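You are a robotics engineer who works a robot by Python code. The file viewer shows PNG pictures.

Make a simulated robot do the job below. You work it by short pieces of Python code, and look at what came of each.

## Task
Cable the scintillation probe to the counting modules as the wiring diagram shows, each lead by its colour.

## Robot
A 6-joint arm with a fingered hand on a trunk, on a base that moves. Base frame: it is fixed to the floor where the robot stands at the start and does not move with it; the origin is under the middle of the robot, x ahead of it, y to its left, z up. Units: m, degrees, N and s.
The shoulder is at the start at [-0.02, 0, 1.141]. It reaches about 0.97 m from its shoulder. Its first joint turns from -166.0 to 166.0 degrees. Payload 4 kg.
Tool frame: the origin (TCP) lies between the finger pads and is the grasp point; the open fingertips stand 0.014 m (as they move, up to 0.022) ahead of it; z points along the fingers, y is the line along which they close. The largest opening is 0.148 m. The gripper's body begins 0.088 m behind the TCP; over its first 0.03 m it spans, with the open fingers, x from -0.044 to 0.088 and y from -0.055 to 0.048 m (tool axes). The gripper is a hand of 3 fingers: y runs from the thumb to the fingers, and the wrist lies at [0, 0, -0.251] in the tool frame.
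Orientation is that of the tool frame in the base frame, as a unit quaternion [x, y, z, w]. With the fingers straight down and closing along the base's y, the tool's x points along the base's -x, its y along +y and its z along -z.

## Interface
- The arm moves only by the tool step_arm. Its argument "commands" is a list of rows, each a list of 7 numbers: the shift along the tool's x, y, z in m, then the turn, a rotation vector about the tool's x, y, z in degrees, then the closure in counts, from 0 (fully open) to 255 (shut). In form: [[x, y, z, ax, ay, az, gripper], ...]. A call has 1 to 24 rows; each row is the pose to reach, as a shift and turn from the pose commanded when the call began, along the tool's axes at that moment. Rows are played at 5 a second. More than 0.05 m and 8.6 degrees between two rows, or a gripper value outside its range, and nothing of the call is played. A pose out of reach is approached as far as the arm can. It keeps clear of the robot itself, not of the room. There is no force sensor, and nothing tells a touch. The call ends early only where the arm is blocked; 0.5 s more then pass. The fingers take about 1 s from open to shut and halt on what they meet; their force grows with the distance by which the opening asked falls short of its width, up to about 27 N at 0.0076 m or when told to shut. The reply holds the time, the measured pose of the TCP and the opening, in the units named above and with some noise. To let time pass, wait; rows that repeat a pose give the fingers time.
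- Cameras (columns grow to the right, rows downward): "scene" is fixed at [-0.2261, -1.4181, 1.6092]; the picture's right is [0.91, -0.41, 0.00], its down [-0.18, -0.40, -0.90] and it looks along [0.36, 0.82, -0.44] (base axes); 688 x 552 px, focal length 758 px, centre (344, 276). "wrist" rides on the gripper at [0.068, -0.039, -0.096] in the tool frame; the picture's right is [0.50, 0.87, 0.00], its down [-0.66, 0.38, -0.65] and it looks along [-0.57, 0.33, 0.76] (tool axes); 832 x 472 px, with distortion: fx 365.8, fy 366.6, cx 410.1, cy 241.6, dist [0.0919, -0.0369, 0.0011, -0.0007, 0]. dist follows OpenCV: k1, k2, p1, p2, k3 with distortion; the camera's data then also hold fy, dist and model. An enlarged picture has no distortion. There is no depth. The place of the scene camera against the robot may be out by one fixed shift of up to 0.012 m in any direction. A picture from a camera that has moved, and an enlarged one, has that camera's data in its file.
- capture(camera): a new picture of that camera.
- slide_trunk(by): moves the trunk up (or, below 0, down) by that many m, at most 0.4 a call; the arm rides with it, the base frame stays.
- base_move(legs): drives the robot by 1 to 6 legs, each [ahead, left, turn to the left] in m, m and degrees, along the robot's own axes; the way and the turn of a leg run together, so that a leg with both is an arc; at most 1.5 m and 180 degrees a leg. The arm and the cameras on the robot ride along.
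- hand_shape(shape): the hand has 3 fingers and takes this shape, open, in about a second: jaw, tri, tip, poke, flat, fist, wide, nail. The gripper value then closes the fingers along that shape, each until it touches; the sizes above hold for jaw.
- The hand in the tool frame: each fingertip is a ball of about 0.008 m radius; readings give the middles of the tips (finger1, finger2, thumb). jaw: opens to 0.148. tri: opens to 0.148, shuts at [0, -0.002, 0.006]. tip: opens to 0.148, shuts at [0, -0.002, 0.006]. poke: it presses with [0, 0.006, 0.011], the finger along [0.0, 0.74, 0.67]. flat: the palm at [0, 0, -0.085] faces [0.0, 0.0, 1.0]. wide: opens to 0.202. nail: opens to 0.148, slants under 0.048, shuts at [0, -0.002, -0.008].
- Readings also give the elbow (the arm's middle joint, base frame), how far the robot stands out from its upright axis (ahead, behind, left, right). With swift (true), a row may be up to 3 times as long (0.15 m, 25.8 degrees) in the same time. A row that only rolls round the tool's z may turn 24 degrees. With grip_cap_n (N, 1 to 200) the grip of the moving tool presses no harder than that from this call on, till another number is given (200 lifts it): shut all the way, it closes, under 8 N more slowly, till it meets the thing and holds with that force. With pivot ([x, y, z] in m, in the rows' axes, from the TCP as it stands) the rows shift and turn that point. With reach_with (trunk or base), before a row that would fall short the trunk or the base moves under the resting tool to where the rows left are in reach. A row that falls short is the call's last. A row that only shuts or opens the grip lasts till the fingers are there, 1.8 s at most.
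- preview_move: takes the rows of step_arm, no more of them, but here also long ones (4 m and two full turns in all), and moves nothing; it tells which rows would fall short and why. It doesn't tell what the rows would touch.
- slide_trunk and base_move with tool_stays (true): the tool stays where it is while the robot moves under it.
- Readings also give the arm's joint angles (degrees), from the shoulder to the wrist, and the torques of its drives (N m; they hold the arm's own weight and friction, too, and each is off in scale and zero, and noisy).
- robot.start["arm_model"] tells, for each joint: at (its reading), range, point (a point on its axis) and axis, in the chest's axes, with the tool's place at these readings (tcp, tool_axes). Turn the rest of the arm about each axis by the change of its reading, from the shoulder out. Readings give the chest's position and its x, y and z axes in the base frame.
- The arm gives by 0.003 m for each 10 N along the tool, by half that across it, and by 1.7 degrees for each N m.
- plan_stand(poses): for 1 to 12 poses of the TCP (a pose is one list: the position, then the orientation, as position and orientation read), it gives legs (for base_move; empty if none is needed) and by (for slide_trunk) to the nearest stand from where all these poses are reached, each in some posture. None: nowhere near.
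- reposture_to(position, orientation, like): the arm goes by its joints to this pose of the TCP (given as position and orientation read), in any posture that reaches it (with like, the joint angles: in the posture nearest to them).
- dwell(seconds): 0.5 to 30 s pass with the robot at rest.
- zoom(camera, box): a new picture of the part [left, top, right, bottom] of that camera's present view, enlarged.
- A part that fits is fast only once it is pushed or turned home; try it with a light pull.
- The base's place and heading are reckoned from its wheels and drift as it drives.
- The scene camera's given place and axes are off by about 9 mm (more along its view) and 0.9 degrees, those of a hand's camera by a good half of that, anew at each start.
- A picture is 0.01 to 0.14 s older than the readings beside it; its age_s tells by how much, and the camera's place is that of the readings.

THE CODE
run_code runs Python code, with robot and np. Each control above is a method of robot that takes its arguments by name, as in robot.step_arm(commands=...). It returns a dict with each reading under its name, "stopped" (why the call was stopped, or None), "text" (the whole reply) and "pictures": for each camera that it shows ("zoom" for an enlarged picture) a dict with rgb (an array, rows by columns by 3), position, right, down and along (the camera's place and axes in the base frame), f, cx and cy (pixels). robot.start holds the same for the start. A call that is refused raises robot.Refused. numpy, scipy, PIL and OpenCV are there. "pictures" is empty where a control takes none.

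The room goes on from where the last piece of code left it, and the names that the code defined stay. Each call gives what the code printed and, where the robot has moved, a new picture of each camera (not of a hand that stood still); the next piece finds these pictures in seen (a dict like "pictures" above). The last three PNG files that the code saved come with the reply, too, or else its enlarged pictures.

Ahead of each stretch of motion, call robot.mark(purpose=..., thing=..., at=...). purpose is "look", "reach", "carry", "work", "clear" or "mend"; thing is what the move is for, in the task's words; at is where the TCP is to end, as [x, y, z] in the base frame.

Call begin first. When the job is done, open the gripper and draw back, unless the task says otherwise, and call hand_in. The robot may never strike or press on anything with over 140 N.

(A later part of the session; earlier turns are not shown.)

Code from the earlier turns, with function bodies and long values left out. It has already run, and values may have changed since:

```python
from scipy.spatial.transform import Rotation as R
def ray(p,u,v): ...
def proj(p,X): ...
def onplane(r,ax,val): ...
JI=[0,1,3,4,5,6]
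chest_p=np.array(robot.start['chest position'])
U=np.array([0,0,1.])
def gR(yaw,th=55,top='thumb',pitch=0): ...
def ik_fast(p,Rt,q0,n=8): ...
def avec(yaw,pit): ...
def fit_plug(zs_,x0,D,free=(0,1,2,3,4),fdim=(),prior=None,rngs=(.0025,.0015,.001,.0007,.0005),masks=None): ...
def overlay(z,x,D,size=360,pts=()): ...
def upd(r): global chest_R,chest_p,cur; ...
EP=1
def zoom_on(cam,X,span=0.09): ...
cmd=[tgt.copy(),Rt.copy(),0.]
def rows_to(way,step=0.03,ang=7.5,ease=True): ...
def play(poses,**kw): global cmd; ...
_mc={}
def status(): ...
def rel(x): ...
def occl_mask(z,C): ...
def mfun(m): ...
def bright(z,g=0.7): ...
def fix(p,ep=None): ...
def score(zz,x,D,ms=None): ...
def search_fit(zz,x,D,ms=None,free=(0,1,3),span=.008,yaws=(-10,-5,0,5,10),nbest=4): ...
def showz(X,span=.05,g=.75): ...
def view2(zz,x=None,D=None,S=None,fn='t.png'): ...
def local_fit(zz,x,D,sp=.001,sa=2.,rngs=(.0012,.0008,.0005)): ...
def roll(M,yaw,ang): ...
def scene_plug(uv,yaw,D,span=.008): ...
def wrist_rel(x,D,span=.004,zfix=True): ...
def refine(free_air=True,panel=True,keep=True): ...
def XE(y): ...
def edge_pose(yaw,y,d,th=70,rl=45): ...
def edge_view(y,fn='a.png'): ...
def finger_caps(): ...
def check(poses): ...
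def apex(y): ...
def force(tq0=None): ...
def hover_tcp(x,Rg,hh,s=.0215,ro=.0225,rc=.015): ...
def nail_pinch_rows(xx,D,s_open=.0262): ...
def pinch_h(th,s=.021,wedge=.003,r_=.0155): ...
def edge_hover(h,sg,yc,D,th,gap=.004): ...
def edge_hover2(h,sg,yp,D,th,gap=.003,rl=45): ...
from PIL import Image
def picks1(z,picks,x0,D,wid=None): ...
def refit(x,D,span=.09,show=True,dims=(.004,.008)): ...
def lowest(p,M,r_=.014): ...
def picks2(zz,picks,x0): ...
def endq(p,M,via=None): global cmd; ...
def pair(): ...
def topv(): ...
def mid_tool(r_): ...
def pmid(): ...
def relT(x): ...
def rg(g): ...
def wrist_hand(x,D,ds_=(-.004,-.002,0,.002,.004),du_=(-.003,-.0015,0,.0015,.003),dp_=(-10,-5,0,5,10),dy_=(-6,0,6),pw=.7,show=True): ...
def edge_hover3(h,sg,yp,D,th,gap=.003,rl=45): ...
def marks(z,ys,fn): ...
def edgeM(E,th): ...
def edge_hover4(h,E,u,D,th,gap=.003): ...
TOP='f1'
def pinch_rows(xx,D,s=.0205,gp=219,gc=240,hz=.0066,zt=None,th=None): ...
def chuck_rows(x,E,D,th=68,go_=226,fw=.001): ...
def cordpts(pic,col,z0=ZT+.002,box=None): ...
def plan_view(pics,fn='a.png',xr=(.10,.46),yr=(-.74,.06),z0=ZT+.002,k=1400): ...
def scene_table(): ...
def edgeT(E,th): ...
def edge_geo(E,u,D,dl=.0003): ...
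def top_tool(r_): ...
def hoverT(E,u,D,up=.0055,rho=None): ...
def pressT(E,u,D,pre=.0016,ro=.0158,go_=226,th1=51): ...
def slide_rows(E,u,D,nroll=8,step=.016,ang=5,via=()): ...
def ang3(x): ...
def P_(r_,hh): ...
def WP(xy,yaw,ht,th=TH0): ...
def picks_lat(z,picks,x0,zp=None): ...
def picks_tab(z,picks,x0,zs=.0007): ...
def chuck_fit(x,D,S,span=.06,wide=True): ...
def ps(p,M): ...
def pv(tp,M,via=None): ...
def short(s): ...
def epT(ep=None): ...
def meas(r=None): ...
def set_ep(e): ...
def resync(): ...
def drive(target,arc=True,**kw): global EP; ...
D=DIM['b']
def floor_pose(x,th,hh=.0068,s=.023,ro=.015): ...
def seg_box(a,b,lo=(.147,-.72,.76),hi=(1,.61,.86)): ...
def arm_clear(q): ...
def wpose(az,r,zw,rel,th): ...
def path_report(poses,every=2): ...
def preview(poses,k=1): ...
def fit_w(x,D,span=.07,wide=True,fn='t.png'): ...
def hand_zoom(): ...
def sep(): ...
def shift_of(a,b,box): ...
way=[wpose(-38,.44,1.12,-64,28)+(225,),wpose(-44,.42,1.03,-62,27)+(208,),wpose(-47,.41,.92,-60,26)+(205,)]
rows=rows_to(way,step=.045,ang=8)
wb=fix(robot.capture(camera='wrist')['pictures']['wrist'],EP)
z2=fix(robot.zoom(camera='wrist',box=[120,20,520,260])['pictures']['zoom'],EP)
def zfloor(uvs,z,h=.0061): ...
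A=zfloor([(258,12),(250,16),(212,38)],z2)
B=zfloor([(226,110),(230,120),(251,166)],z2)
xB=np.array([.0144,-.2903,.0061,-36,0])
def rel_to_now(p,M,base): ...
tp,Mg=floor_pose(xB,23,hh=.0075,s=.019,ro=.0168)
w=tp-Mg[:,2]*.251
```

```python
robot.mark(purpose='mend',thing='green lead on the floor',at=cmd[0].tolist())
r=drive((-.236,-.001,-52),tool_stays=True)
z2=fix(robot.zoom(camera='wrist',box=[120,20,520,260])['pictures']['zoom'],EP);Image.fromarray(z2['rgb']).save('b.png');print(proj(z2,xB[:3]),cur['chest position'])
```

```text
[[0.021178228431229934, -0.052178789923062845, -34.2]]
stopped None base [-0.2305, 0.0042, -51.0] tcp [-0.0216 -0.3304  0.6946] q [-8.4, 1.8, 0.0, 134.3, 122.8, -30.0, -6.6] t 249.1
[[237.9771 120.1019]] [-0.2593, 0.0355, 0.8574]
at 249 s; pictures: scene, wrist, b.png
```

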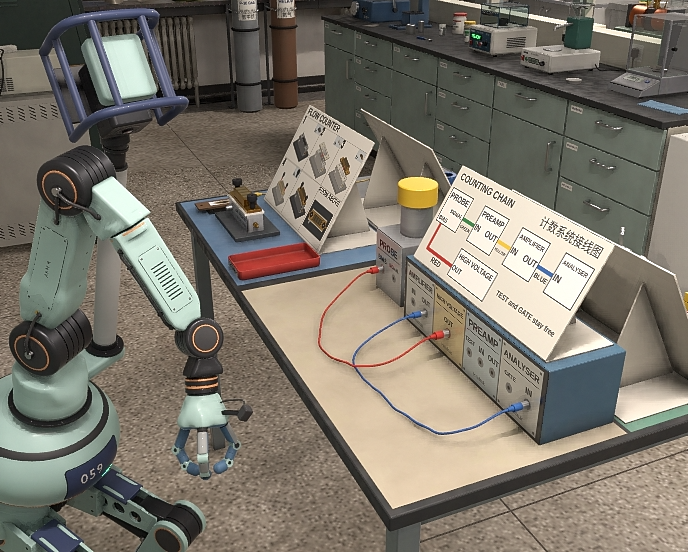

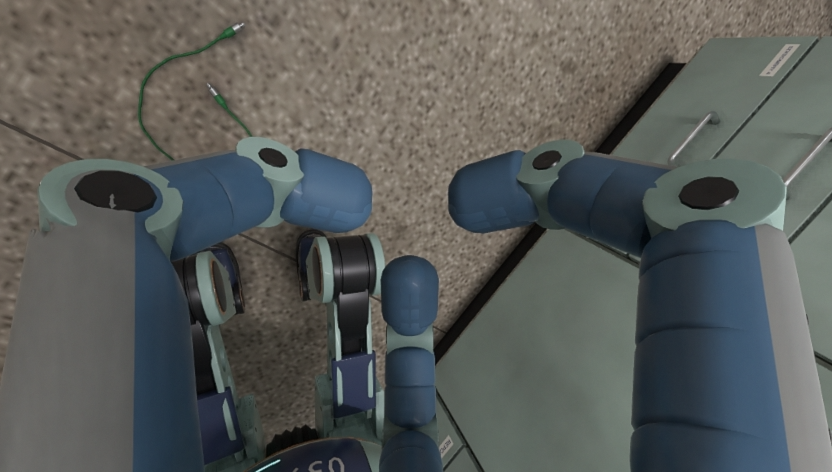

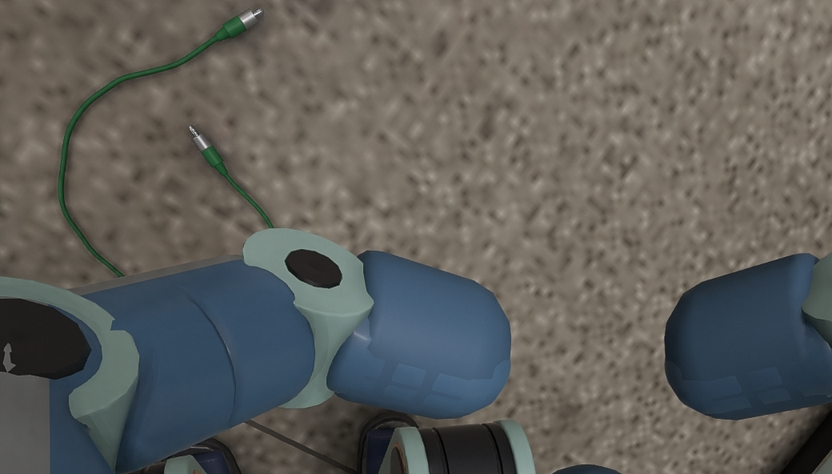

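```python
z3=zoom_on('wrist',np.array([.03,-.27,.006]),.14);Image.fromarray(z3['rgb']).save('b.png')
B=zfloor([(190,126),(196,136),(223,170)],z2);print(B,np.degrees(np.arctan2(*(B[0]-B[2])[1::-1])))
xB=np.r_[B[1],np.degrees(np.arctan2(*(B[0]-B[2])[1::-1])),0]
xB=search_fit([z3],xB,D,None,(0,1,3),span=.006);Image.fromarray(overlay(bright(z3),xB,D,400)).save('a.png')
for th in(21,23,25):
    tp,Mg=floor_pose(xB,th,hh=.0070,s=.019,ro=.0168);q,e=ik_fast(tp,Mg,[0,110,0,48,-10,-20,100],40);print(th,tp,q,e,short(pv(tp,Mg,[(tp+U*.3,gR(-80,th,'f1'))])))
```

```text
[[ 0.0419 -0.2613  0.0061]
 [ 0.0342 -0.257   0.0061]
 [ 0.0028 -0.2453  0.0061]] -22.2981965142664
fit [  0.0342  -0.2581   0.0061 -23.3134   0.    ] score 0.234
21 [ 0.0273 -0.2555  0.0022] [  0.0156 115.5659   0.      51.1796 -27.187  -21.6778  59.0761] 5.984201920557772e-08 ok  
23 [ 0.0274 -0.2555  0.0026] [  0.5108 116.1107   0.      51.3678 -27.2176 -24.3799  58.5672] 4.780572416391767e-08 ok  
25 [ 0.0276 -0.2556  0.0029] [  1.0124 116.7291   0.      51.4023 -27.4205 -27.0012  58.2235] 7.663971547684182e-05 ok
at 249 s; pictures: scene, wrist, b.png, a.png
```

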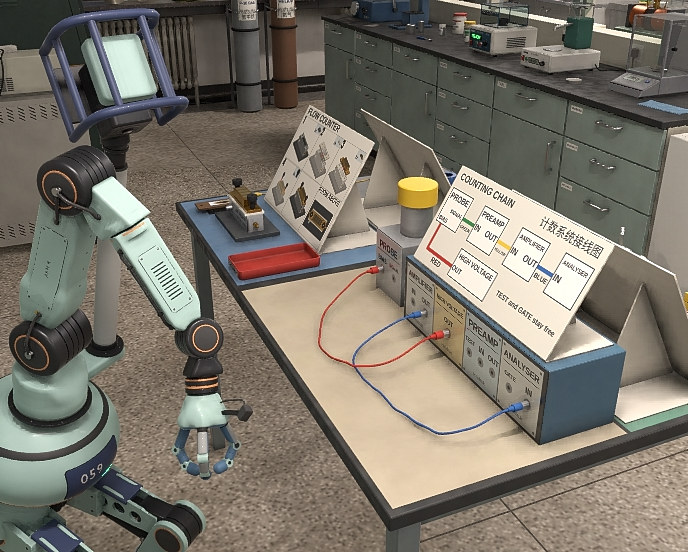

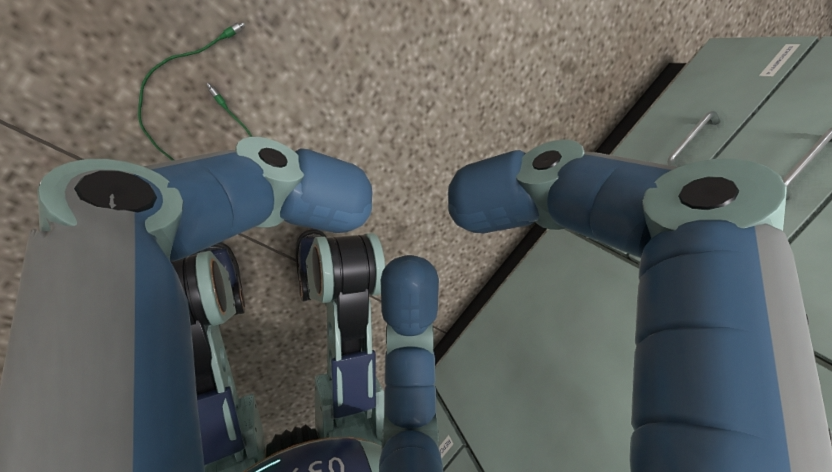

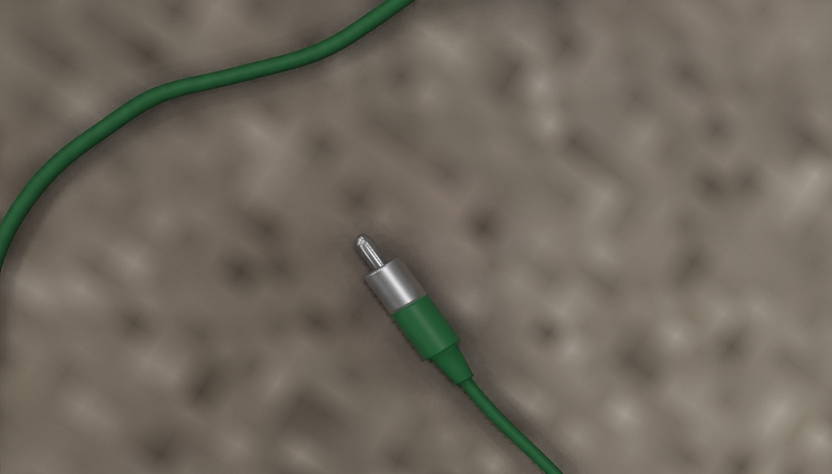

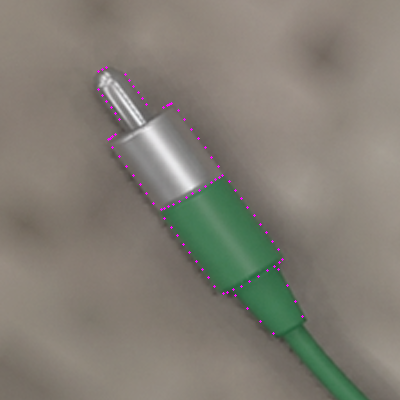

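```python
def wpose(az,r,zw,rel,th):
    c=chest_p[:2]-.0115*avec(cur['robot x, y, heading'][2],0)[:2];w=np.r_[c+r*avec(az,0)[:2],zw];M=gR(az+rel,th,'f1');return w+M[:,2]*.251,M
tph,Mg=floor_pose(xB,23,hh=.026,s=.026,ro=.0225)
way=[wpose(-48,.41,.72,-52,25)+(205,),wpose(-51,.39,.50,-15,23)+(205,),wpose(-52,.345,.33,22,23)+(205,),(tph,Mg,205)]
rows=rows_to(way,step=.045,ang=8);print(len(rows));path_report(rows,1);preview(rows,1)
```

```text
18
0 [-0.021 -0.34   0.659] [ -7.   8. 134. 113. -26.   2.] 0.0001 {'up': 303, 'elb': 337, 'fore': 86, 'wr': 81, 'hand': 91, 'fing': 71}
1 [-0.019 -0.349  0.624] [ -6.  14. 133. 101. -23.  13.] 0.0001 {'up': 290, 'elb': 307, 'fore': 85, 'wr': 80, 'hand': 90, 'fing': 73}
2 [-0.017 -0.356  0.587] [ -5.  20. 132.  88. -22.  25.] 0.0 {'up': 274, 'elb': 275, 'fore': 85, 'wr': 80, 'hand': 90, 'fing': 89}
3 [-0.015 -0.361  0.549] [ -4.  26. 130.  75. -22.  37.] 0.0 {'up': 253, 'elb': 240, 'fore': 85, 'wr': 80, 'hand': 90, 'fing': 115}
4 [-0.012 -0.364  0.51 ] [ -4.  33. 128.  64. -23.  48.] 0.0001 {'up': 226, 'elb': 204, 'fore': 86, 'wr': 81, 'hand': 91, 'fing': 145}
5 [-0.009 -0.364  0.47 ] [ -3.  40. 126.  51. -25.  57.] 0.0 {'up': 192, 'elb': 167, 'fore': 93, 'wr': 96, 'hand': 106, 'fing': 178}
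6 [-0.003 -0.363  0.427] [ -2.  46. 123.  38. -27.  64.] 0.0 {'up': 157, 'elb': 132, 'fore': 98, 'wr': 122, 'hand': 132, 'fing': 214}
7 [ 0.003 -0.36   0.383] [ -2.  53. 119.  28. -30.  66.] 0.0 {'up': 124, 'elb': 99, 'fore': 99, 'wr': 153, 'hand': 163, 'fing': 253}
8 [ 0.01  -0.357  0.34 ] [ -1.  60. 115.  21. -32.  67.] 0.0 {'up': 100, 'elb': 75, 'fore': 96, 'wr': 188, 'hand': 198, 'fing': 294}
9 [ 0.016 -0.352  0.297] [ -1.  66. 110.  15. -33.  66.] 0.0 {'up': 90, 'elb': 65, 'fore': 95, 'wr': 224, 'hand': 234, 'fing': 334}
10 [ 0.02  -0.346  0.258] [ -0.  72. 104.   9. -34.  64.] 0.0 {'up': 92, 'elb': 67, 'fore': 97, 'wr': 260, 'hand': 270, 'fing': 373}
11 [ 0.023 -0.335  0.222] [  0.  78. 100.   3. -35.  62.] 0.0 {'up': 96, 'elb': 71, 'fore': 101, 'wr': 295, 'hand': 305, 'fing': 409}
12 [ 0.026 -0.32   0.188] [  0.  83.  95.  -2. -35.  59.] 0.0 {'up': 101, 'elb': 76, 'fore': 106, 'wr': 327, 'hand': 337, 'fing': 442}
13 [ 0.029 -0.303  0.156] [  0.  88.  90.  -7. -36.  56.] 0.0 {'up': 108, 'elb': 83, 'fore': 113, 'wr': 359, 'hand': 369, 'fing': 474}
14 [ 0.03  -0.287  0.124] [  0.  94.  85. -11. -35.  54.] 0.0 {'up': 123, 'elb': 98, 'fore': 128, 'wr': 390, 'hand': 400, 'fing': 507}
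15 [ 0.031 -0.274  0.091] [  0.  99.  78. -16. -33.  53.] 0.0 {'up': 145, 'elb': 120, 'fore': 150, 'wr': 422, 'hand': 432, 'fing': 540}
16 [ 0.027 -0.263  0.057] [  1. 105.  70. -19. -31.  53.] 0.0 {'up': 173, 'elb': 148, 'fore': 178, 'wr': 455, 'hand': 465, 'fing': 574}
17 [ 0.021 -0.253  0.023] [  1. 112.  60. -24. -28.  54.] 0.0 {'up': 208, 'elb': 183, 'fore': 213, 'wr': 490, 'hand': 500, 'fing': 610}
worst {'up': 90, 'elb': 65, 'fore': 85, 'wr': 80, 'hand': 90, 'fing': 71}
18 every row is in reach
fingertips at the last pose, as now bent (base frame): [[0.036, -0.258, 0.038], [0.0, -0.264, 0.025], [0.015, -0.229, 0.025]]
at 249 s; pictures: scene, wrist
```

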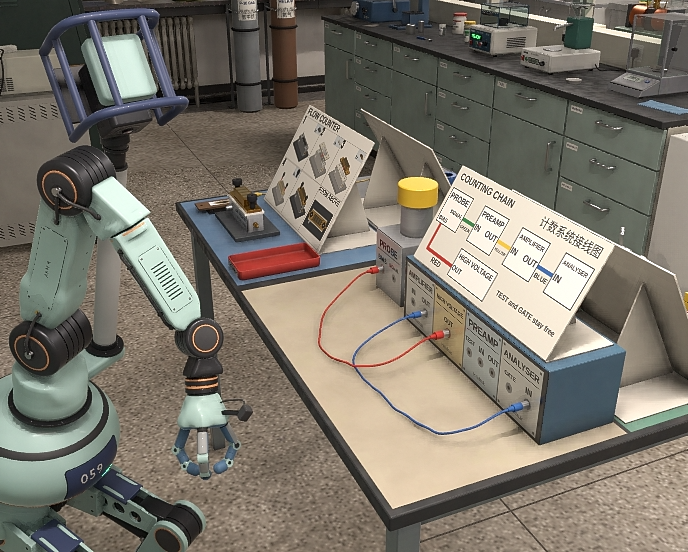

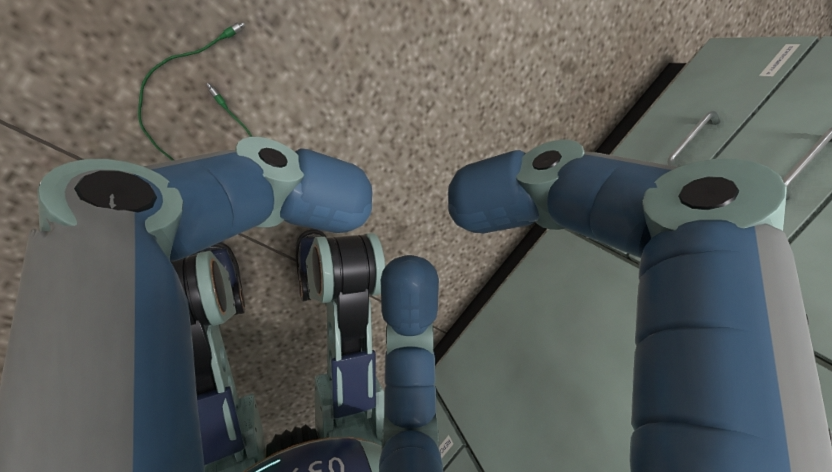

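```python
rows=rows_to(way,step=.042,ang=7.5)
robot.mark(purpose='mend',thing='green lead on the floor',at=tph.tolist())
r=play(rows);status();print(cur['joint angles'])
z=showz(xB[:3]-avec(*xB[3:])*.012,.09)[0];ms=[mfun(occl_mask(z,xB[:3]-avec(*xB[3:])*.02))]
x1=search_fit([z],xB,D,ms,(0,1,3),span=.008);rel(x1);view2([z],x1,D)
x2,_,e=fit_plug([z],x1,D,(0,1,2,3),masks=ms,rngs=(.001,.0007,.0005));print('free z',x2)
```

```text
t 253.4 p [ 0.0175 -0.2509  0.0209] err mm [-3.5  1.9 -1.8] deg [ 0.12  0.21 -0.21] w 0.0277 stopped None
dev mm [-3.5  1.9 -1.8] deg [ 0.12  0.21 -0.21] w 0.0277 tq [0.34, -12.07, -0.1, -1.54, -0.06, -0.45, -0.08]
 r [22.5 22.  21.6] z [-7.4 -7.7 -8.4] world [[0.034, -0.2578, 0.0364], [-0.0021, -0.2631, 0.0237], [0.0135, -0.2284, 0.0247]]
[1.1, 111.7, 0.0, 60.2, -23.8, -28.2, 54.5]
fit [  0.0361  -0.2496   0.0061 -20.5256   0.    ] score 0.114
  s 0.9 dist 31.4 up 30.3
  s -31.0 dist 31.5 up 17.6
  s -28.6 dist 22.1 up 18.6
free z [  0.036   -0.25     0.0051 -20.7437   0.    ]
at 253 s; pictures: scene, wrist, t.png
```

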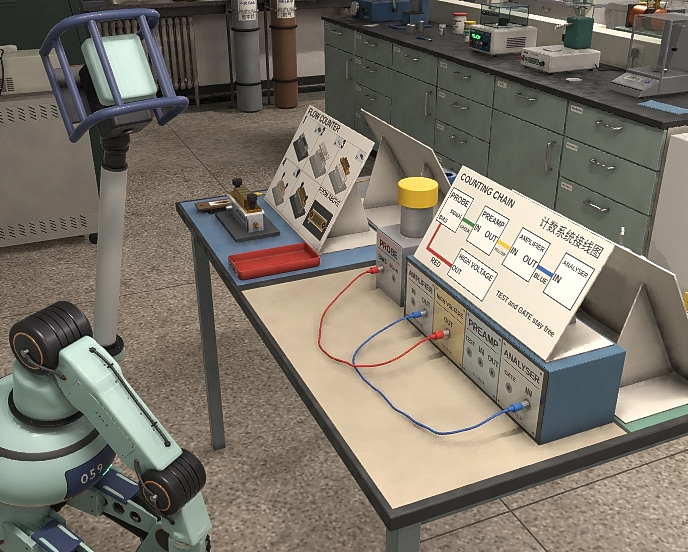

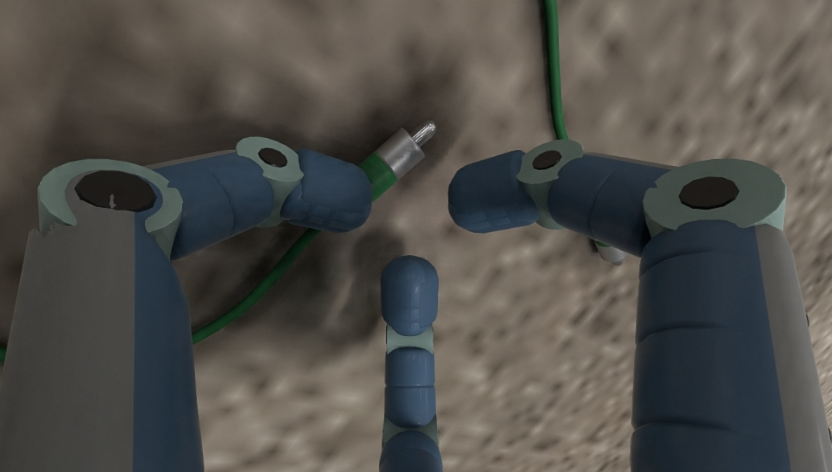

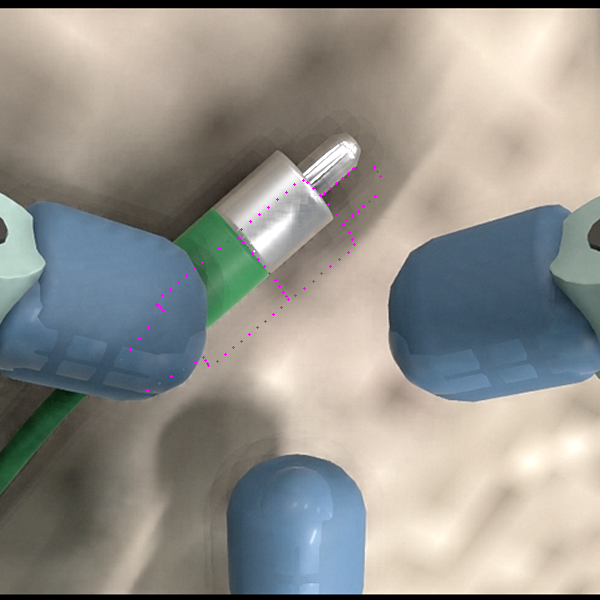

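```python
l=avec(x1[3]+90,0);x0=x1.copy();x0[:3]+=l*.006;x0[3]+=4
x1=search_fit([z],x0,D,ms,(0,1,3),span=.004);rel(x1)
x2,_,e=fit_plug([z],x1,D,(0,1,2,3),masks=ms,rngs=(.001,.0007,.0005));print('free z',x2,score([z],x2,D,ms))
x3,_,e=fit_plug([z],x1,D,(0,1,2,3,4),masks=ms,rngs=(.001,.0007,.0005));print('free all',x3,score([z],x3,D,ms))
view2([z],x1,D);print(cur['clock'])
```

```text
fit [  0.0378  -0.2443   0.0061 -19.5683   0.    ] score 0.228
  s 0.9 dist 33.4 up 30.3
  s -31.3 dist 35.7 up 17.6
  s -28.2 dist 19.8 up 18.6
free z [  0.0377  -0.2449   0.0048 -19.6282   0.    ] 0.23153457
free all [  0.0377  -0.2447   0.0052 -20.0847  -1.055 ] 0.2303651
253.4
at 253 s; pictures: t.png
```

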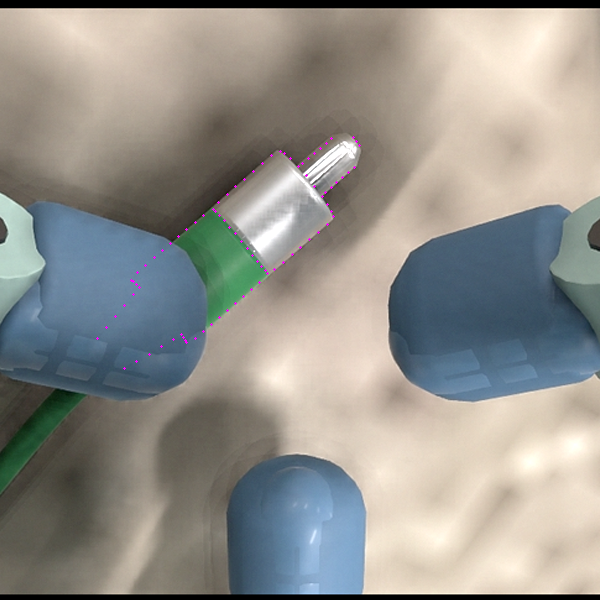

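```python
RB=.0077
def rr_(g): return .0221-.000283*(g-205)
def top_t(g): return topv()*(rr_(g)+.0003)+np.array([0,0,-.0078])
def straddle(x,zt,s0=-.004,up=.0025,th=23,g=223,dev=None):
    dev=meas()[0]-cmd[0] if dev is None else dev
    M=gR(x[3],th,TOP);T=np.r_[(x[:3]+avec(x[3],0)*s0)[:2],zt+2*D['R']+RB+up];return T-M@top_t(g)-dev,M,g
xr=x1.copy();xr[:3]+=l*.0015;xr[3]+=.5
p1,M1,g1=straddle(xr,0)
rows=[(cmd[0]+(p1-cmd[0])*[.55,.55,0],M1,212),(p1+U*.005,M1,221),(p1+U*.0015,M1,223),(p1,M1,223)]
print(np.round((p1-cmd[0])*1e3,1))
robot.mark(purpose='mend',thing='green plug on the floor',at=p1.tolist())
r=play(rows,grip_cap_n=8);status()
z=showz(xr[:3]-avec(*xr[3:])*.012,.07)[0];ms=[mfun(occl_mask(z,xr[:3]-avec(*xr[3:])*.02))]
x1=search_fit([z],xr,D,ms,(0,1,3),span=.004,yaws=(-4,0,4));rel(x1);relT(x1);view2([z],x1,D)
```

```text
[  4.8  13.5 -12.4]
t 255.3 p [ 0.0245 -0.2372  0.0099] err mm [-1.4  2.  -0.4] deg [ 0.14  0.26 -0.11] w 0.0183 stopped None
dev mm [-1.4  2.  -0.4] deg [ 0.14  0.26 -0.11] w 0.0183 tq [0.46, -11.28, -0.03, -1.16, -0.09, -0.5, -0.11]
 r [16.3 16.6 16.6] z [-8.2 -7.6 -7.3] world [[0.0359, -0.2404, 0.0237], [0.0098, -0.2475, 0.0137], [0.0187, -0.2204, 0.0132]]
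fit [  0.0398  -0.2416   0.0061 -13.4155   0.    ] score 0.227
  s -4.0 dist 17.6 up 17.6
  s -27.7 dist 14.8 up 7.6
  s -25.4 dist 17.3 up 7.1
   s -4.0 up 17.0 lat 4.4 | s -27.7 up 10.4 lat -10.6 | s -25.4 up 3.2 lat 17.0  theta 22.7 yaw -5.8
at 255 s; pictures: scene, wrist, t.png
```

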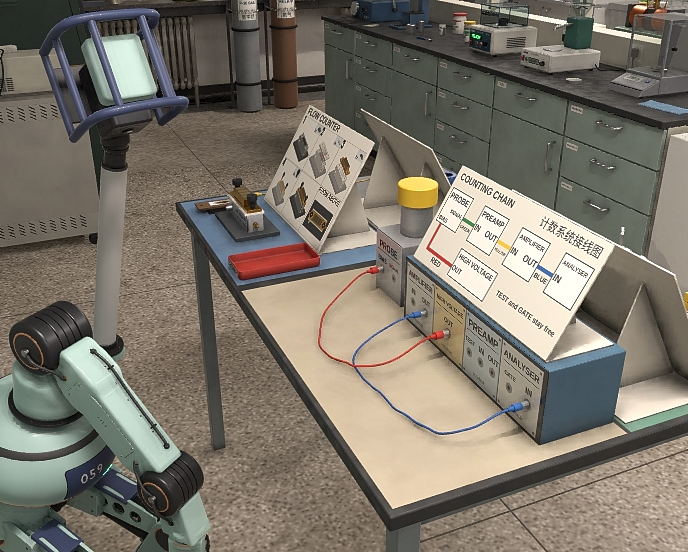

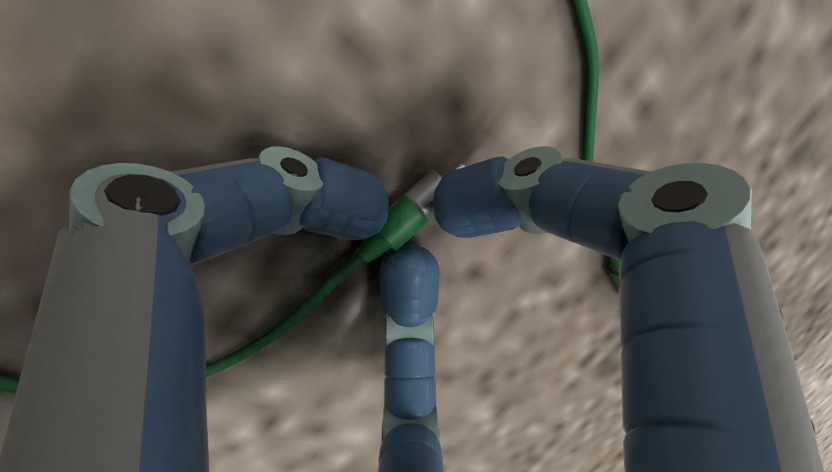

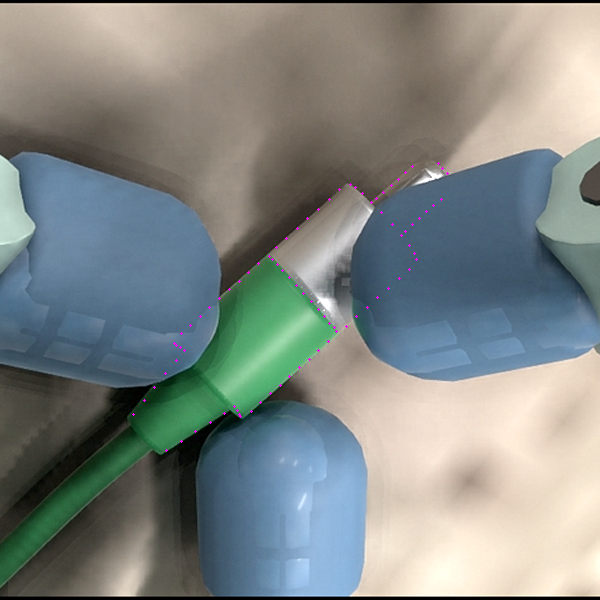

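```python
def tip_rows(x,zt,s0=-.004,th=21.5,drag=.009,lat=0.,pre=.0015,n=4):
    p,M=meas();dev=p-cmd[0];ft=np.array(cur['fingertips'])[pair()[2]];g=cmd[2]
    Mc=gR(x[3],th,TOP);Mm=M@cmd[1].T@Mc;a=avec(x[3],0);B=np.r_[(x[:3]+a*s0+avec(x[3]+90,0)*lat)[:2],zt];H=2*D['R']+RB
    P=lambda T:T-Mm@ft-dev
    h_now=(p+M@ft)[2]-zt
    rows=[(P(B+U*(h_now+H)/2),Mc,g),(P(B+U*(H-.0003)),Mc,g),(P(B+U*(H-pre)),Mc,g)]
    for d in np.linspace(0,drag,n+1)[1:]:
        ph=np.arcsin(d/H);rows.append((P(B+a*d+U*(H*np.cos(ph)-(s0+RB*ph)*np.sin(ph)-pre*(1-.3*d/drag))),Mc,g))
    return rows
rows=tip_rows(x1,0,lat=.0004);print(np.round([(r_[0]-cmd[0])*1e3 for r_ in rows],1));Q=check(rows)
robot.mark(purpose='mend',thing='green plug on the floor',at=rows[-1][0].tolist())
r=play(rows,grip_cap_n=8);status()
a=avec(x1[3],0);ph=np.radians(25);xt=np.r_[x1[:3]+a*D['R']*np.sin(ph)-U*D['R']*(1-np.cos(ph)),x1[3],-25]
z=showz(xt[:3]-avec(*xt[3:])*.014,.07)[0];ms=[mfun(occl_mask(z,xt[:3]-avec(*xt[3:])*.02))]
xs=np.r_[x1[:3]+a*.009,x1[3:]];print(score([z],xt,D,ms),score([z],xs,D,ms),score([z],x1,D,ms))
view2([z],xt,D,fn='t.png');view2([z],xs,D,fn='a.png')
```

```text
[[-0.6 -1.  -1.6]
 [-0.6 -1.  -3.8]
 [-0.6 -1.  -5. ]
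 [ 1.6 -1.5 -4.6]
 [ 3.8 -2.  -4.8]
 [ 6.  -2.6 -5.4]
 [ 8.2 -3.1 -6.5]]
end q [  0. 115.  51. -37. -22.  59.] margin [163.   3.  49. 127.  91. 113.] min|j6| 22.0 max step 1.0
t 257.2 p [ 0.0315 -0.2402  0.0042] err mm [-2.6  2.1  0.4] deg [0.03 0.07 0.18] w 0.0183 stopped None
dev mm [-2.6  2.1  0.4] deg [0.03 0.07 0.18] w 0.0183 tq [-0.31, -10.82, 0.01, -1.47, -0.11, -0.15, -0.1]
 r [18.4 16.6 16.6] z [-7.3 -7.6 -7.3] world [[0.0456, -0.2432, 0.0177], [0.0181, -0.252, 0.0083], [0.0241, -0.224, 0.0078]]
0.08501206 0.07721945 0.14593041
at 258 s; pictures: scene, wrist, t.png, a.png
```

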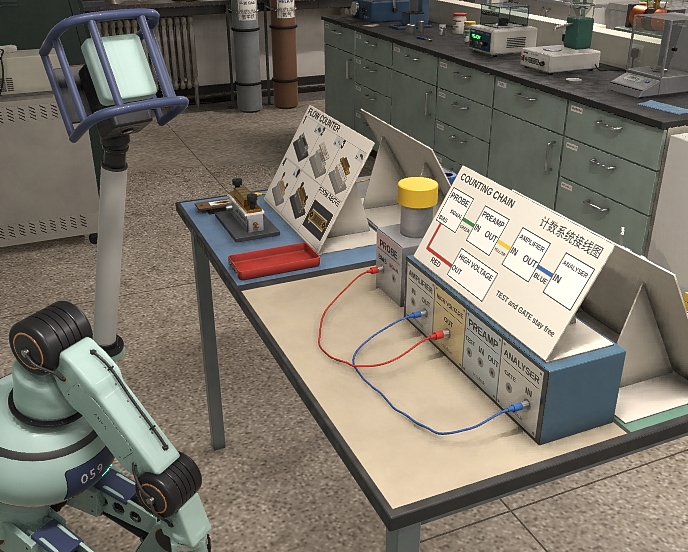

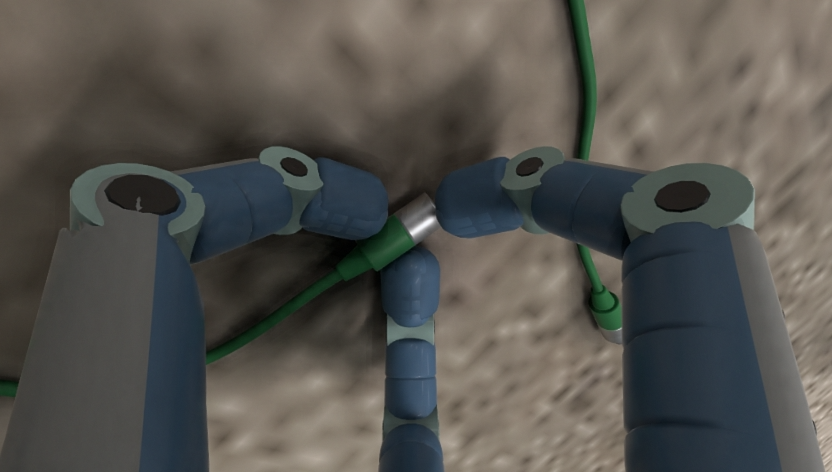

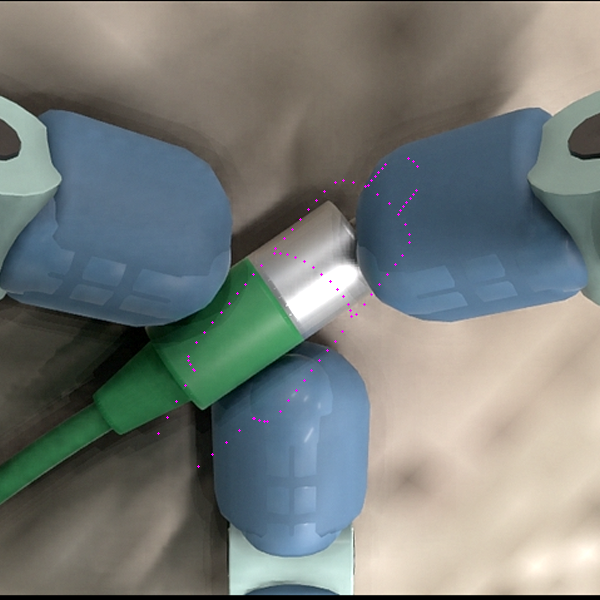

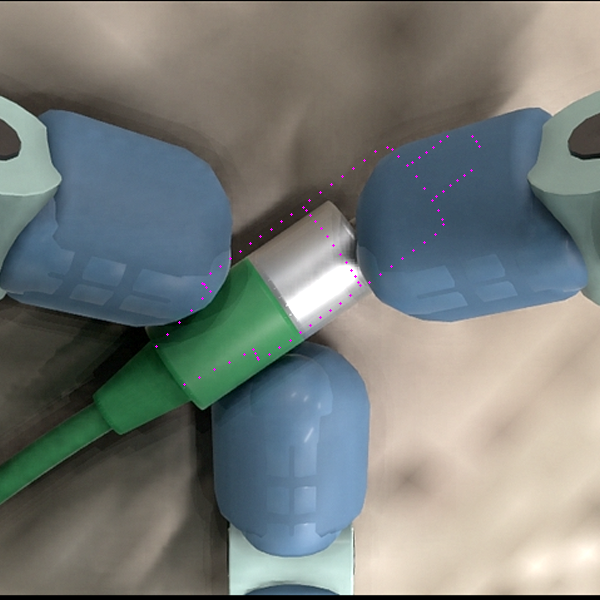

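```python
x2=search_fit([z],x1,D,ms,(0,1,3),span=.003,yaws=(-4,0,4));rel(x2);relT(x2);print('moved',(x2[:3]-x1[:3])@a*1e3,(x2[:3]-x1[:3])@avec(x1[3]+90,0)*1e3)
x3,_,e=fit_plug([z],x2,D,(0,1,2,3,4),masks=ms,rngs=(.001,.0007,.0005));print('free all',x3,score([z],x3,D,ms));view2([z],x2,D)
print(cur['fingertips'])
```

```text
fit [  0.0392  -0.2431   0.0061 -15.2691   0.    ] score 0.239
  s 6.2 dist 11.7 up 11.6
  s -18.0 dist 14.3 up 2.2
  s -19.6 dist 14.5 up 1.7
   s 6.2 up 11.7 lat 0.5 | s -18.0 up 0.9 lat -14.3 | s -19.6 up 3.0 lat 14.2  theta 21.4 yaw 2.0
moved -0.19504037635348362 -1.5754897226758793
free all [  0.039   -0.2431   0.006  -16.763   -2.4146] 0.24312276
[[0.0161, 0.0089, -0.0073], [-0.0143, 0.0085, -0.0076], [-0.0006, -0.0166, -0.0073]]
at 258 s; pictures: t.png
```

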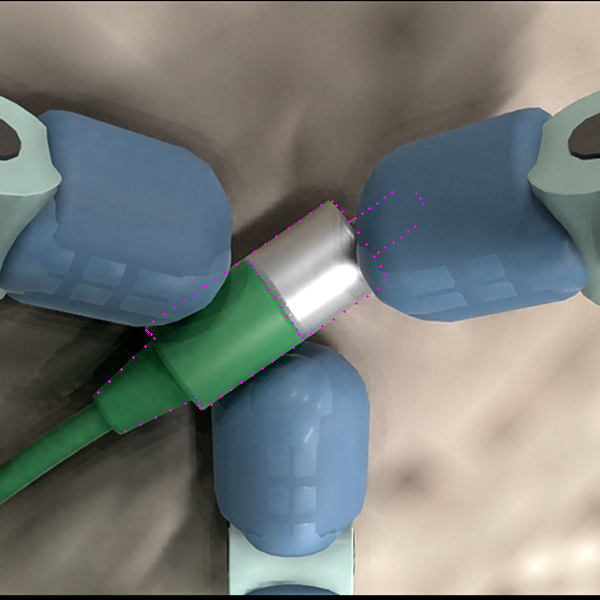

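```python
def tip_rows(x,zt,s0=-.0035,th=18,drag=.0095,lat=0.,pre=.0036,n=5,back=False,ft=None):
    p,M=meas();dev=p-cmd[0];g=cmd[2];ft=topv()*(rr_(g)+.0002)+np.array([0,0,-.0077]) if ft is None else ft
    Mc=gR(x[3],th,TOP);Mm=M@cmd[1].T@Mc;a=avec(x[3],0);B=np.r_[(x[:3]+a*s0+avec(x[3]+90,0)*lat)[:2],zt];H=2*D['R']+RB
    P=lambda T:T-Mm@ft-dev
    T0=p+M@ft
    if back:rows=[(P(np.r_[T0[:2],zt+H+.0015]),Mc,g),(P(B+U*(H+.002)),Mc,g)]
    else:rows=[(P(B+U*(T0[2]-zt+H)/2),Mc,g)]
    rows+=[(P(B+U*(H-.001)),Mc,g),(P(B+U*(H-pre)),Mc,g)]
    for d in np.linspace(0,drag,n+1)[1:]:
        ph=np.arcsin(max(0,d-.001)/H);rows.append((P(B+a*d+U*(H*np.cos(ph)-(s0+RB*ph)*np.sin(ph)-pre*(1-.15*d/drag))),Mc,g))
    return rows
x1=x2.copy();rows=tip_rows(x1,0,back=True);print(np.round([(r_[0]-cmd[0])*1e3 for r_ in rows],1));Q=check(rows)
robot.mark(purpose='mend',thing='green plug on the floor',at=rows[-1][0].tolist())
tq0=np.array(cur['joint torques'])
r=play(rows[:6],grip_cap_n=8);status();force(tq0);rest=rows[6:]
a=avec(x1[3],0)
def tipped(x1,deg):
    ph=np.radians(deg);return np.r_[x1[:3]+avec(x1[3],0)*D['R']*np.sin(ph)-U*D['R']*(1-np.cos(ph)),x1[3],-deg]
z=showz(x1[:3]-a*.012,.07)[0];ms=[mfun(occl_mask(z,x1[:3]-a*.02))]
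print([(d,round(float(score([z],tipped(x1,d),D,ms)),3)) for d in(0,4,8,12,16)]);view2([z],x1,D,fn='t.png');rel(x1)
```

```text
[[-0.7  0.6  4.6]
 [-9.2  1.7  5.1]
 [-9.2  1.7  2.1]
 [-9.2  1.7 -0.5]
 [-7.3  1.2 -0.3]
 [-5.5  0.7 -0.2]
 [-3.7  0.2 -0.4]
 [-1.8 -0.3 -0.9]
 [-0.  -0.8 -1.8]]
end q [ -1. 115.  51. -35. -17.  60.] margin [163.   3.  49. 129.  95. 112.] min|j6| 17.0 max step 2.0
t 259.3 p [ 0.0255 -0.2401  0.0059] err mm [-3.   1.5  2.3] deg [-0.08 -0.13 -0.09] w 0.0188 stopped None
dev mm [-3.   1.5  2.3] deg [-0.08 -0.13 -0.09] w 0.0188 tq [-0.65, -10.02, 0.06, -0.73, -0.15, 0.1, -0.15]
 r [15.4 16.6 16.6] z [-10.1  -7.6  -7.3] world [[0.0365, -0.2434, 0.0203], [0.0119, -0.2514, 0.0106], [0.019, -0.2237, 0.0101]]
force on world N [-0.8  1.2  0.8]
[(0, 0.157), (4, 0.152), (8, 0.128), (12, 0.102), (16, 0.085)]
  s -2.5 dist 14.2 up 14.2
  s -24.1 dist 15.8 up 4.5
  s -24.6 dist 14.0 up 4.0
at 259 s; pictures: scene, wrist, t.png
```

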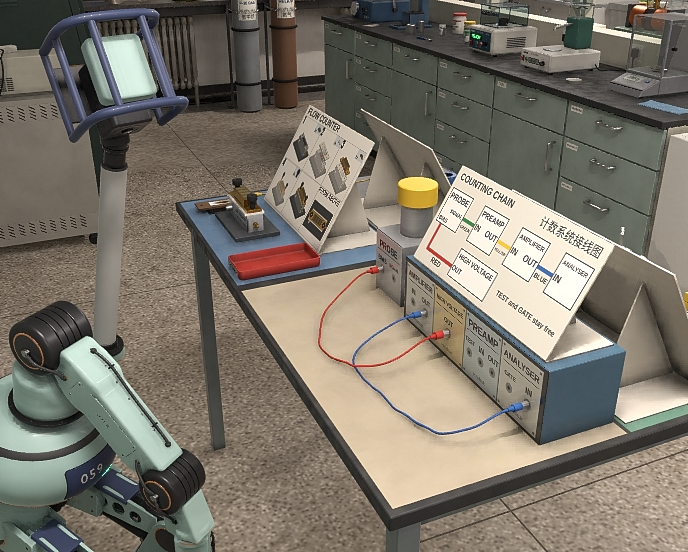

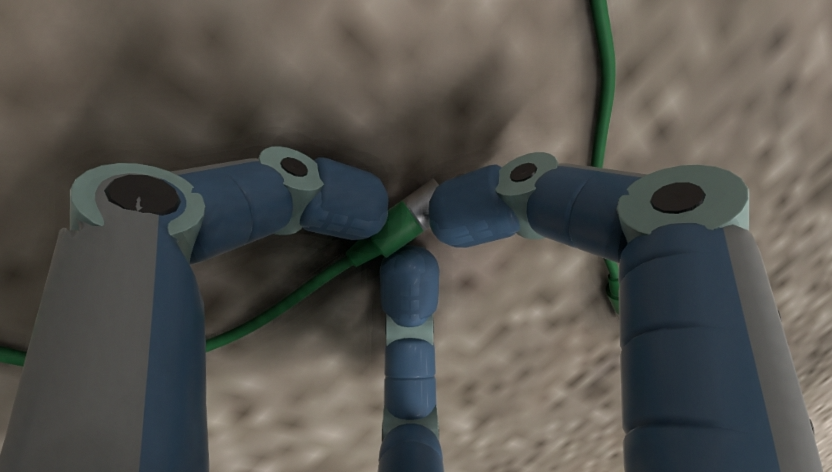

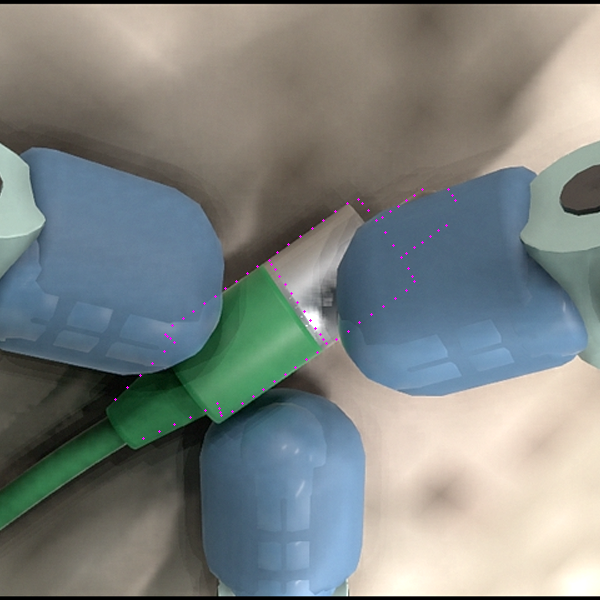

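```python
x1=search_fit([z],x1,D,ms,(0,1,3),span=.003,yaws=(-3,0,3));rel(x1)
rows=[(p-U*.0002*(i+1),M,g) for i,(p,M,g) in enumerate(rest)]
r=play(rows,grip_cap_n=8);status();force(tq0)
a=avec(x1[3],0);z=showz(x1[:3]-a*.012,.07)[0];ms=[mfun(occl_mask(z,x1[:3]-a*.02))]
c=[(round(float(score([z],tipped(x1,d)+np.r_[a*ds,0,0],D,ms)),3),d,ds) for d in(0,4,8,12,16,20,24,28) for ds in np.arange(-.003,.0061,.001)];c.sort(reverse=True);print(c[:5])
xt=tipped(x1,c[0][1])+np.r_[a*c[0][2],0,0];xt,_,e=fit_plug([z],xt,D,masks=ms,rngs=(.0015,.001,.0007,.0005),prior=lambda v:np.r_[(v[2]-xt[2])/.0005]);print(xt,score([z],xt,D,ms));view2([z],xt,D,fn='t.png');relT(xt)
```

```text
fit [  0.0384  -0.2429   0.0061 -14.2526   0.    ] score 0.219
  s -1.7 dist 14.2 up 14.2
  s -23.5 dist 15.5 up 4.5
  s -23.5 dist 14.4 up 4.0
t 260.4 p [ 0.0334 -0.2412  0.0026] err mm [-0.7  2.   1.3] deg [ 0.06 -0.03 -0.05] w 0.0178 stopped None
dev mm [-0.7  2.   1.3] deg [ 0.06 -0.03 -0.05] w 0.0178 tq [-0.18, -10.19, 0.2, -1.73, -0.03, 0.13, -0.16]
 r [24.5 16.3 16.7] z [-1.3 -9.5 -8.8] world [[0.0558, -0.2455, 0.0114], [0.0197, -0.2524, 0.0093], [0.0264, -0.2245, 0.0083]]
force on world N [ 0.4 -1.2 -4.9]
[(0.175, 0, np.float64(-0.002)), (0.158, 4, np.float64(-0.003)), (0.157, 0, np.float64(-0.003)), (0.145, 8, np.float64(-0.003)), (0.131, 4, np.float64(-0.002))]
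[  0.0353  -0.2433   0.006  -21.6733  -3.5646] 0.25908315
   s 19.5 up 7.9 lat 3.5 | s -11.3 up -1.4 lat -14.4 | s -15.3 up 5.2 lat 13.3  theta 21.6 yaw 6.3
at 261 s; pictures: scene, wrist, t.png
```

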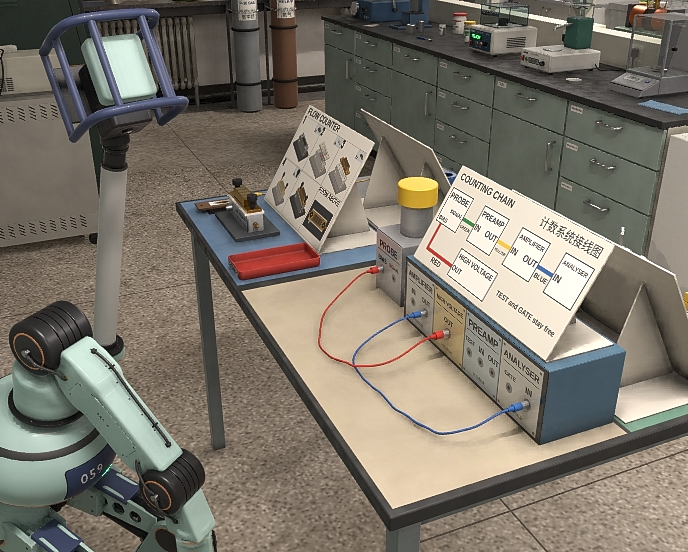

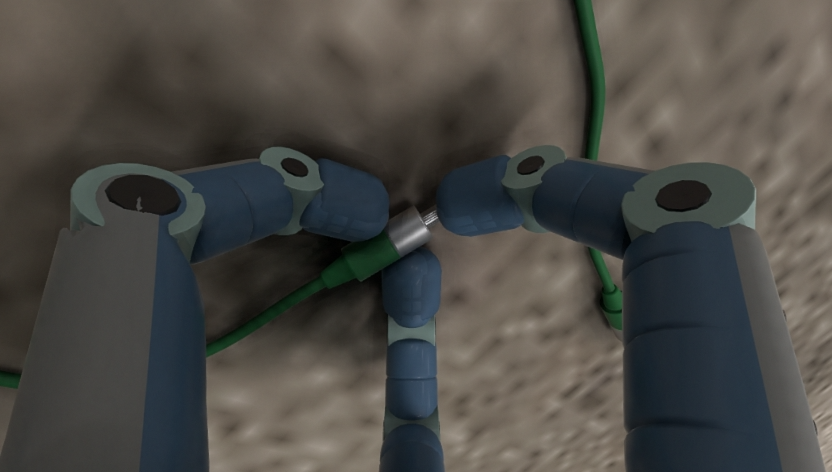

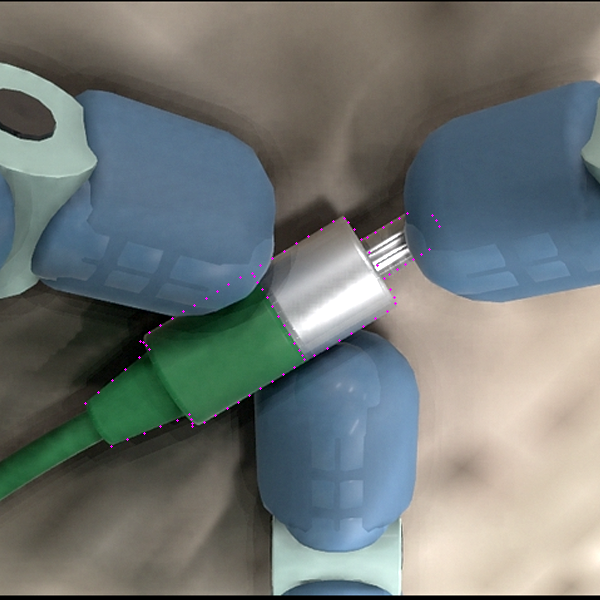

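```python
x1=search_fit([z],np.r_[xt[:2],.0061,xt[3],0],D,ms,(0,1,3),span=.002,yaws=(-3,0,3));rel(x1)
def pair_pose(x,zt,s,hh,th,g,dev=None,lat=0.):
    dev=meas()[0]-cmd[0] if dev is None else dev
    M=gR(x[3],th,TOP);B=np.r_[(x[:3]+avec(x[3],0)*s+avec(x[3]+90,0)*lat)[:2],zt+hh];return B-M@(-topv()*rr_(g)/2+np.array([0,0,-.0077]))-dev,M,g
dv=np.array([-.002,.002,-.0003])
for th in(26,27,28,29,30,32):
    p,M,_=pair_pose(x1,0,-.024,.0072,th,223,dv);q,e=ik_fast(p,M,cur['joint angles'],30)
    print(th,np.round(p,4),np.round(q[JI],1),short(pv(p,M,[(p+U*.005,M)])))
```

```text
fit [  0.0356  -0.2433   0.0061 -19.1701   0.    ] score 0.245
  s 19.8 dist 7.0 up 5.3
  s -12.0 dist 14.1 up 3.2
  s -14.8 dist 14.9 up 2.2
26 [ 0.0253 -0.2411  0.0043] [  1.2 116.7  53.4 -29.8 -29.7  55.9] ok  
27 [ 0.0254 -0.2411  0.0045] [  1.5 117.1  53.3 -30.1 -30.9  55.9] ok  
28 [ 0.0254 -0.2411  0.0047] [  1.8 117.5  53.1 -30.4 -32.1  55.9] ok  
29 [ 0.0255 -0.2411  0.0049] [  2.1 117.9  52.8 -30.7 -33.3  55.9] ok  
30 [ 0.0255 -0.2411  0.0051] [  2.4 118.4  52.5 -31.1 -34.4  55.9] ok  
32 [ 0.0256 -0.2412  0.0055] [  3.  119.3  51.8 -31.9 -36.7  56.1] J  6
at 261 s; pictures: scene, wrist
```

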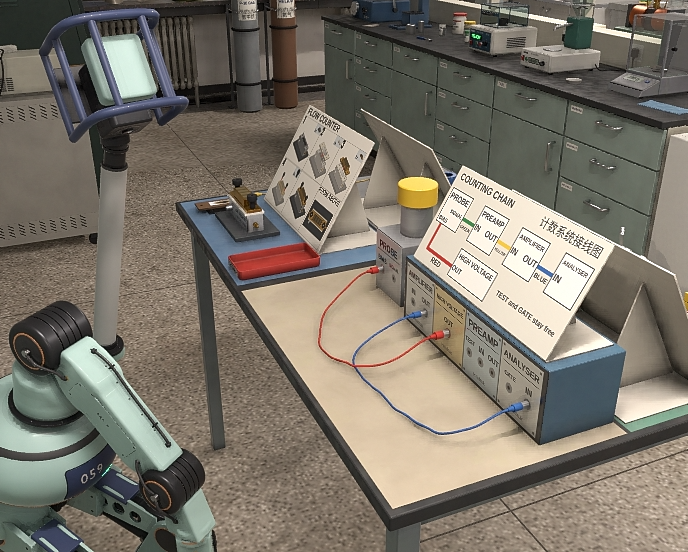

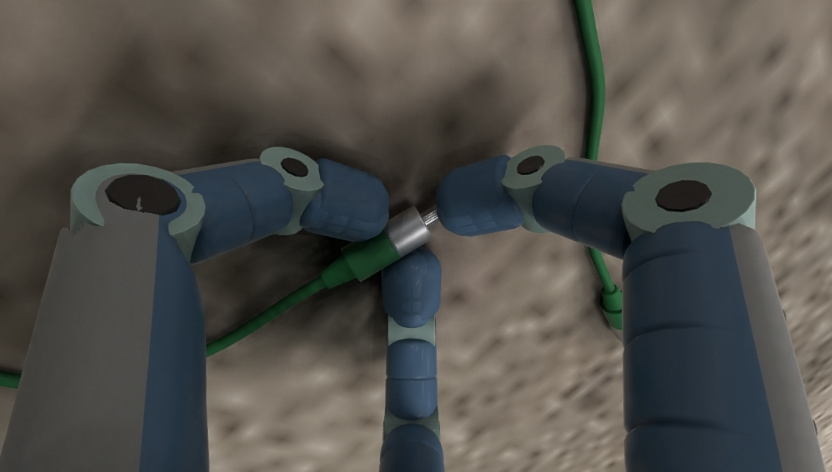

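```python
_mc.pop(cur['clock'],None)
import types
def tip_rows2(x,zt,dev,s0=-.005,th=19,drags=(.002,.004,.006),pre=.0028):
    g=cmd[2];ft=topv()*(rr_(g)+.0002)+np.array([0,0,-.0077]);M=gR(x[3],th,TOP);a=avec(x[3],0);B=np.r_[(x[:3]+a*s0)[:2],zt];H=2*D['R']+RB
    P=lambda T:T-M@ft-dev
    T0=cmd[0]+dev+cmd[1]@ft
    rows=[(P(np.r_[T0[:2],zt+H+.0015]),M,g),(P((np.r_[T0[:2],zt]+B)/2+U*(H+.003)),M,g),(P(B+U*(H+.002)),M,g),(P(B+U*(H-.001)),M,g),(P(B+U*(H-pre)),M,g)]
    return rows+[(P(B+a*d+U*(H-pre)),M,g) for d in drags]
rows=tip_rows2(x1,0,np.array([-.0022,.002,-.0002]));print(np.round([(r_[0]-cmd[0])*1e3 for r_ in rows],1))
robot.mark(purpose='mend',thing='green plug on the floor',at=rows[-1][0].tolist())
r=play(rows,grip_cap_n=8);status()
def fit_tip(x1):
    a=avec(x1[3],0);z=showz(x1[:3]-a*.012,.07)[0];ms=[mfun(occl_mask(z,x1[:3]-a*.02))]
    c=[(float(score([z],tipped(np.r_[x1[:3]+a*ds+avec(x1[3]+90,0)*dl,x1[3]+dy,0],d),D,ms)),d,ds,dl,dy) for d in(0,5,10,15,20,25) for ds in np.arange(-.003,.0051,.001) for dl in(-.001,0,.001) for dy in(-4,0,4)];c.sort(reverse=True)
    out=[]
    for s,d,ds,dl,dy in c[:4]:
        x0=tipped(np.r_[x1[:3]+a*ds+avec(x1[3]+90,0)*dl,x1[3]+dy,0],d)
        xt,_,e=fit_plug([z],x0,D,masks=ms,rngs=(.001,.0007,.0005),prior=lambda v:np.r_[(v[2]-x0[2])/.0005]);out.append((float(score([z],xt,D,ms)),xt))
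    out.sort(key=lambda t:-t[0]);xt=out[0][1];print(xt,out[0][0],'moved',np.round((xt[:3]-x1[:3])@a*1e3,1));view2([z],xt,D,fn='t.png');relT(xt);return xt
xt=fit_tip(x1)
```

```text
[[  0.5   0.8   7.4]
 [ -6.7   2.4   8.9]
 [-14.    4.    7.9]
 [-14.    4.    4.9]
 [-14.    4.    3.1]
 [-12.1   3.3   3.1]
 [-10.2   2.6   3.1]
 [ -8.3   2.    3.1]]
t 263.1 p [ 0.0234 -0.2403  0.0056] err mm [-2.3  0.8  1.2] deg [-0.25 -0.23  0.16] w 0.0187 stopped None
dev mm [-2.3  0.8  1.2] deg [-0.25 -0.23  0.16] w 0.0187 tq [0.12, -10.97, 0.04, -1.97, -0.04, -0.14, -0.09]
 r [14.1 17.4 16.7] z [-11.2  -8.1  -8.1] world [[0.0327, -0.2426, 0.0208], [0.0083, -0.2512, 0.0105], [0.018, -0.2232, 0.0104]]
[  0.0366  -0.2454   0.0054 -19.075  -17.5395] 0.22496648132801056 moved 1.7
   s -9.0 up 13.3 lat 1.3 | s -25.2 up -2.7 lat -14.8 | s -25.2 up -2.7 lat 14.9  theta 36.8 yaw 0.0
at 265 s; pictures: scene, wrist, t.png
```

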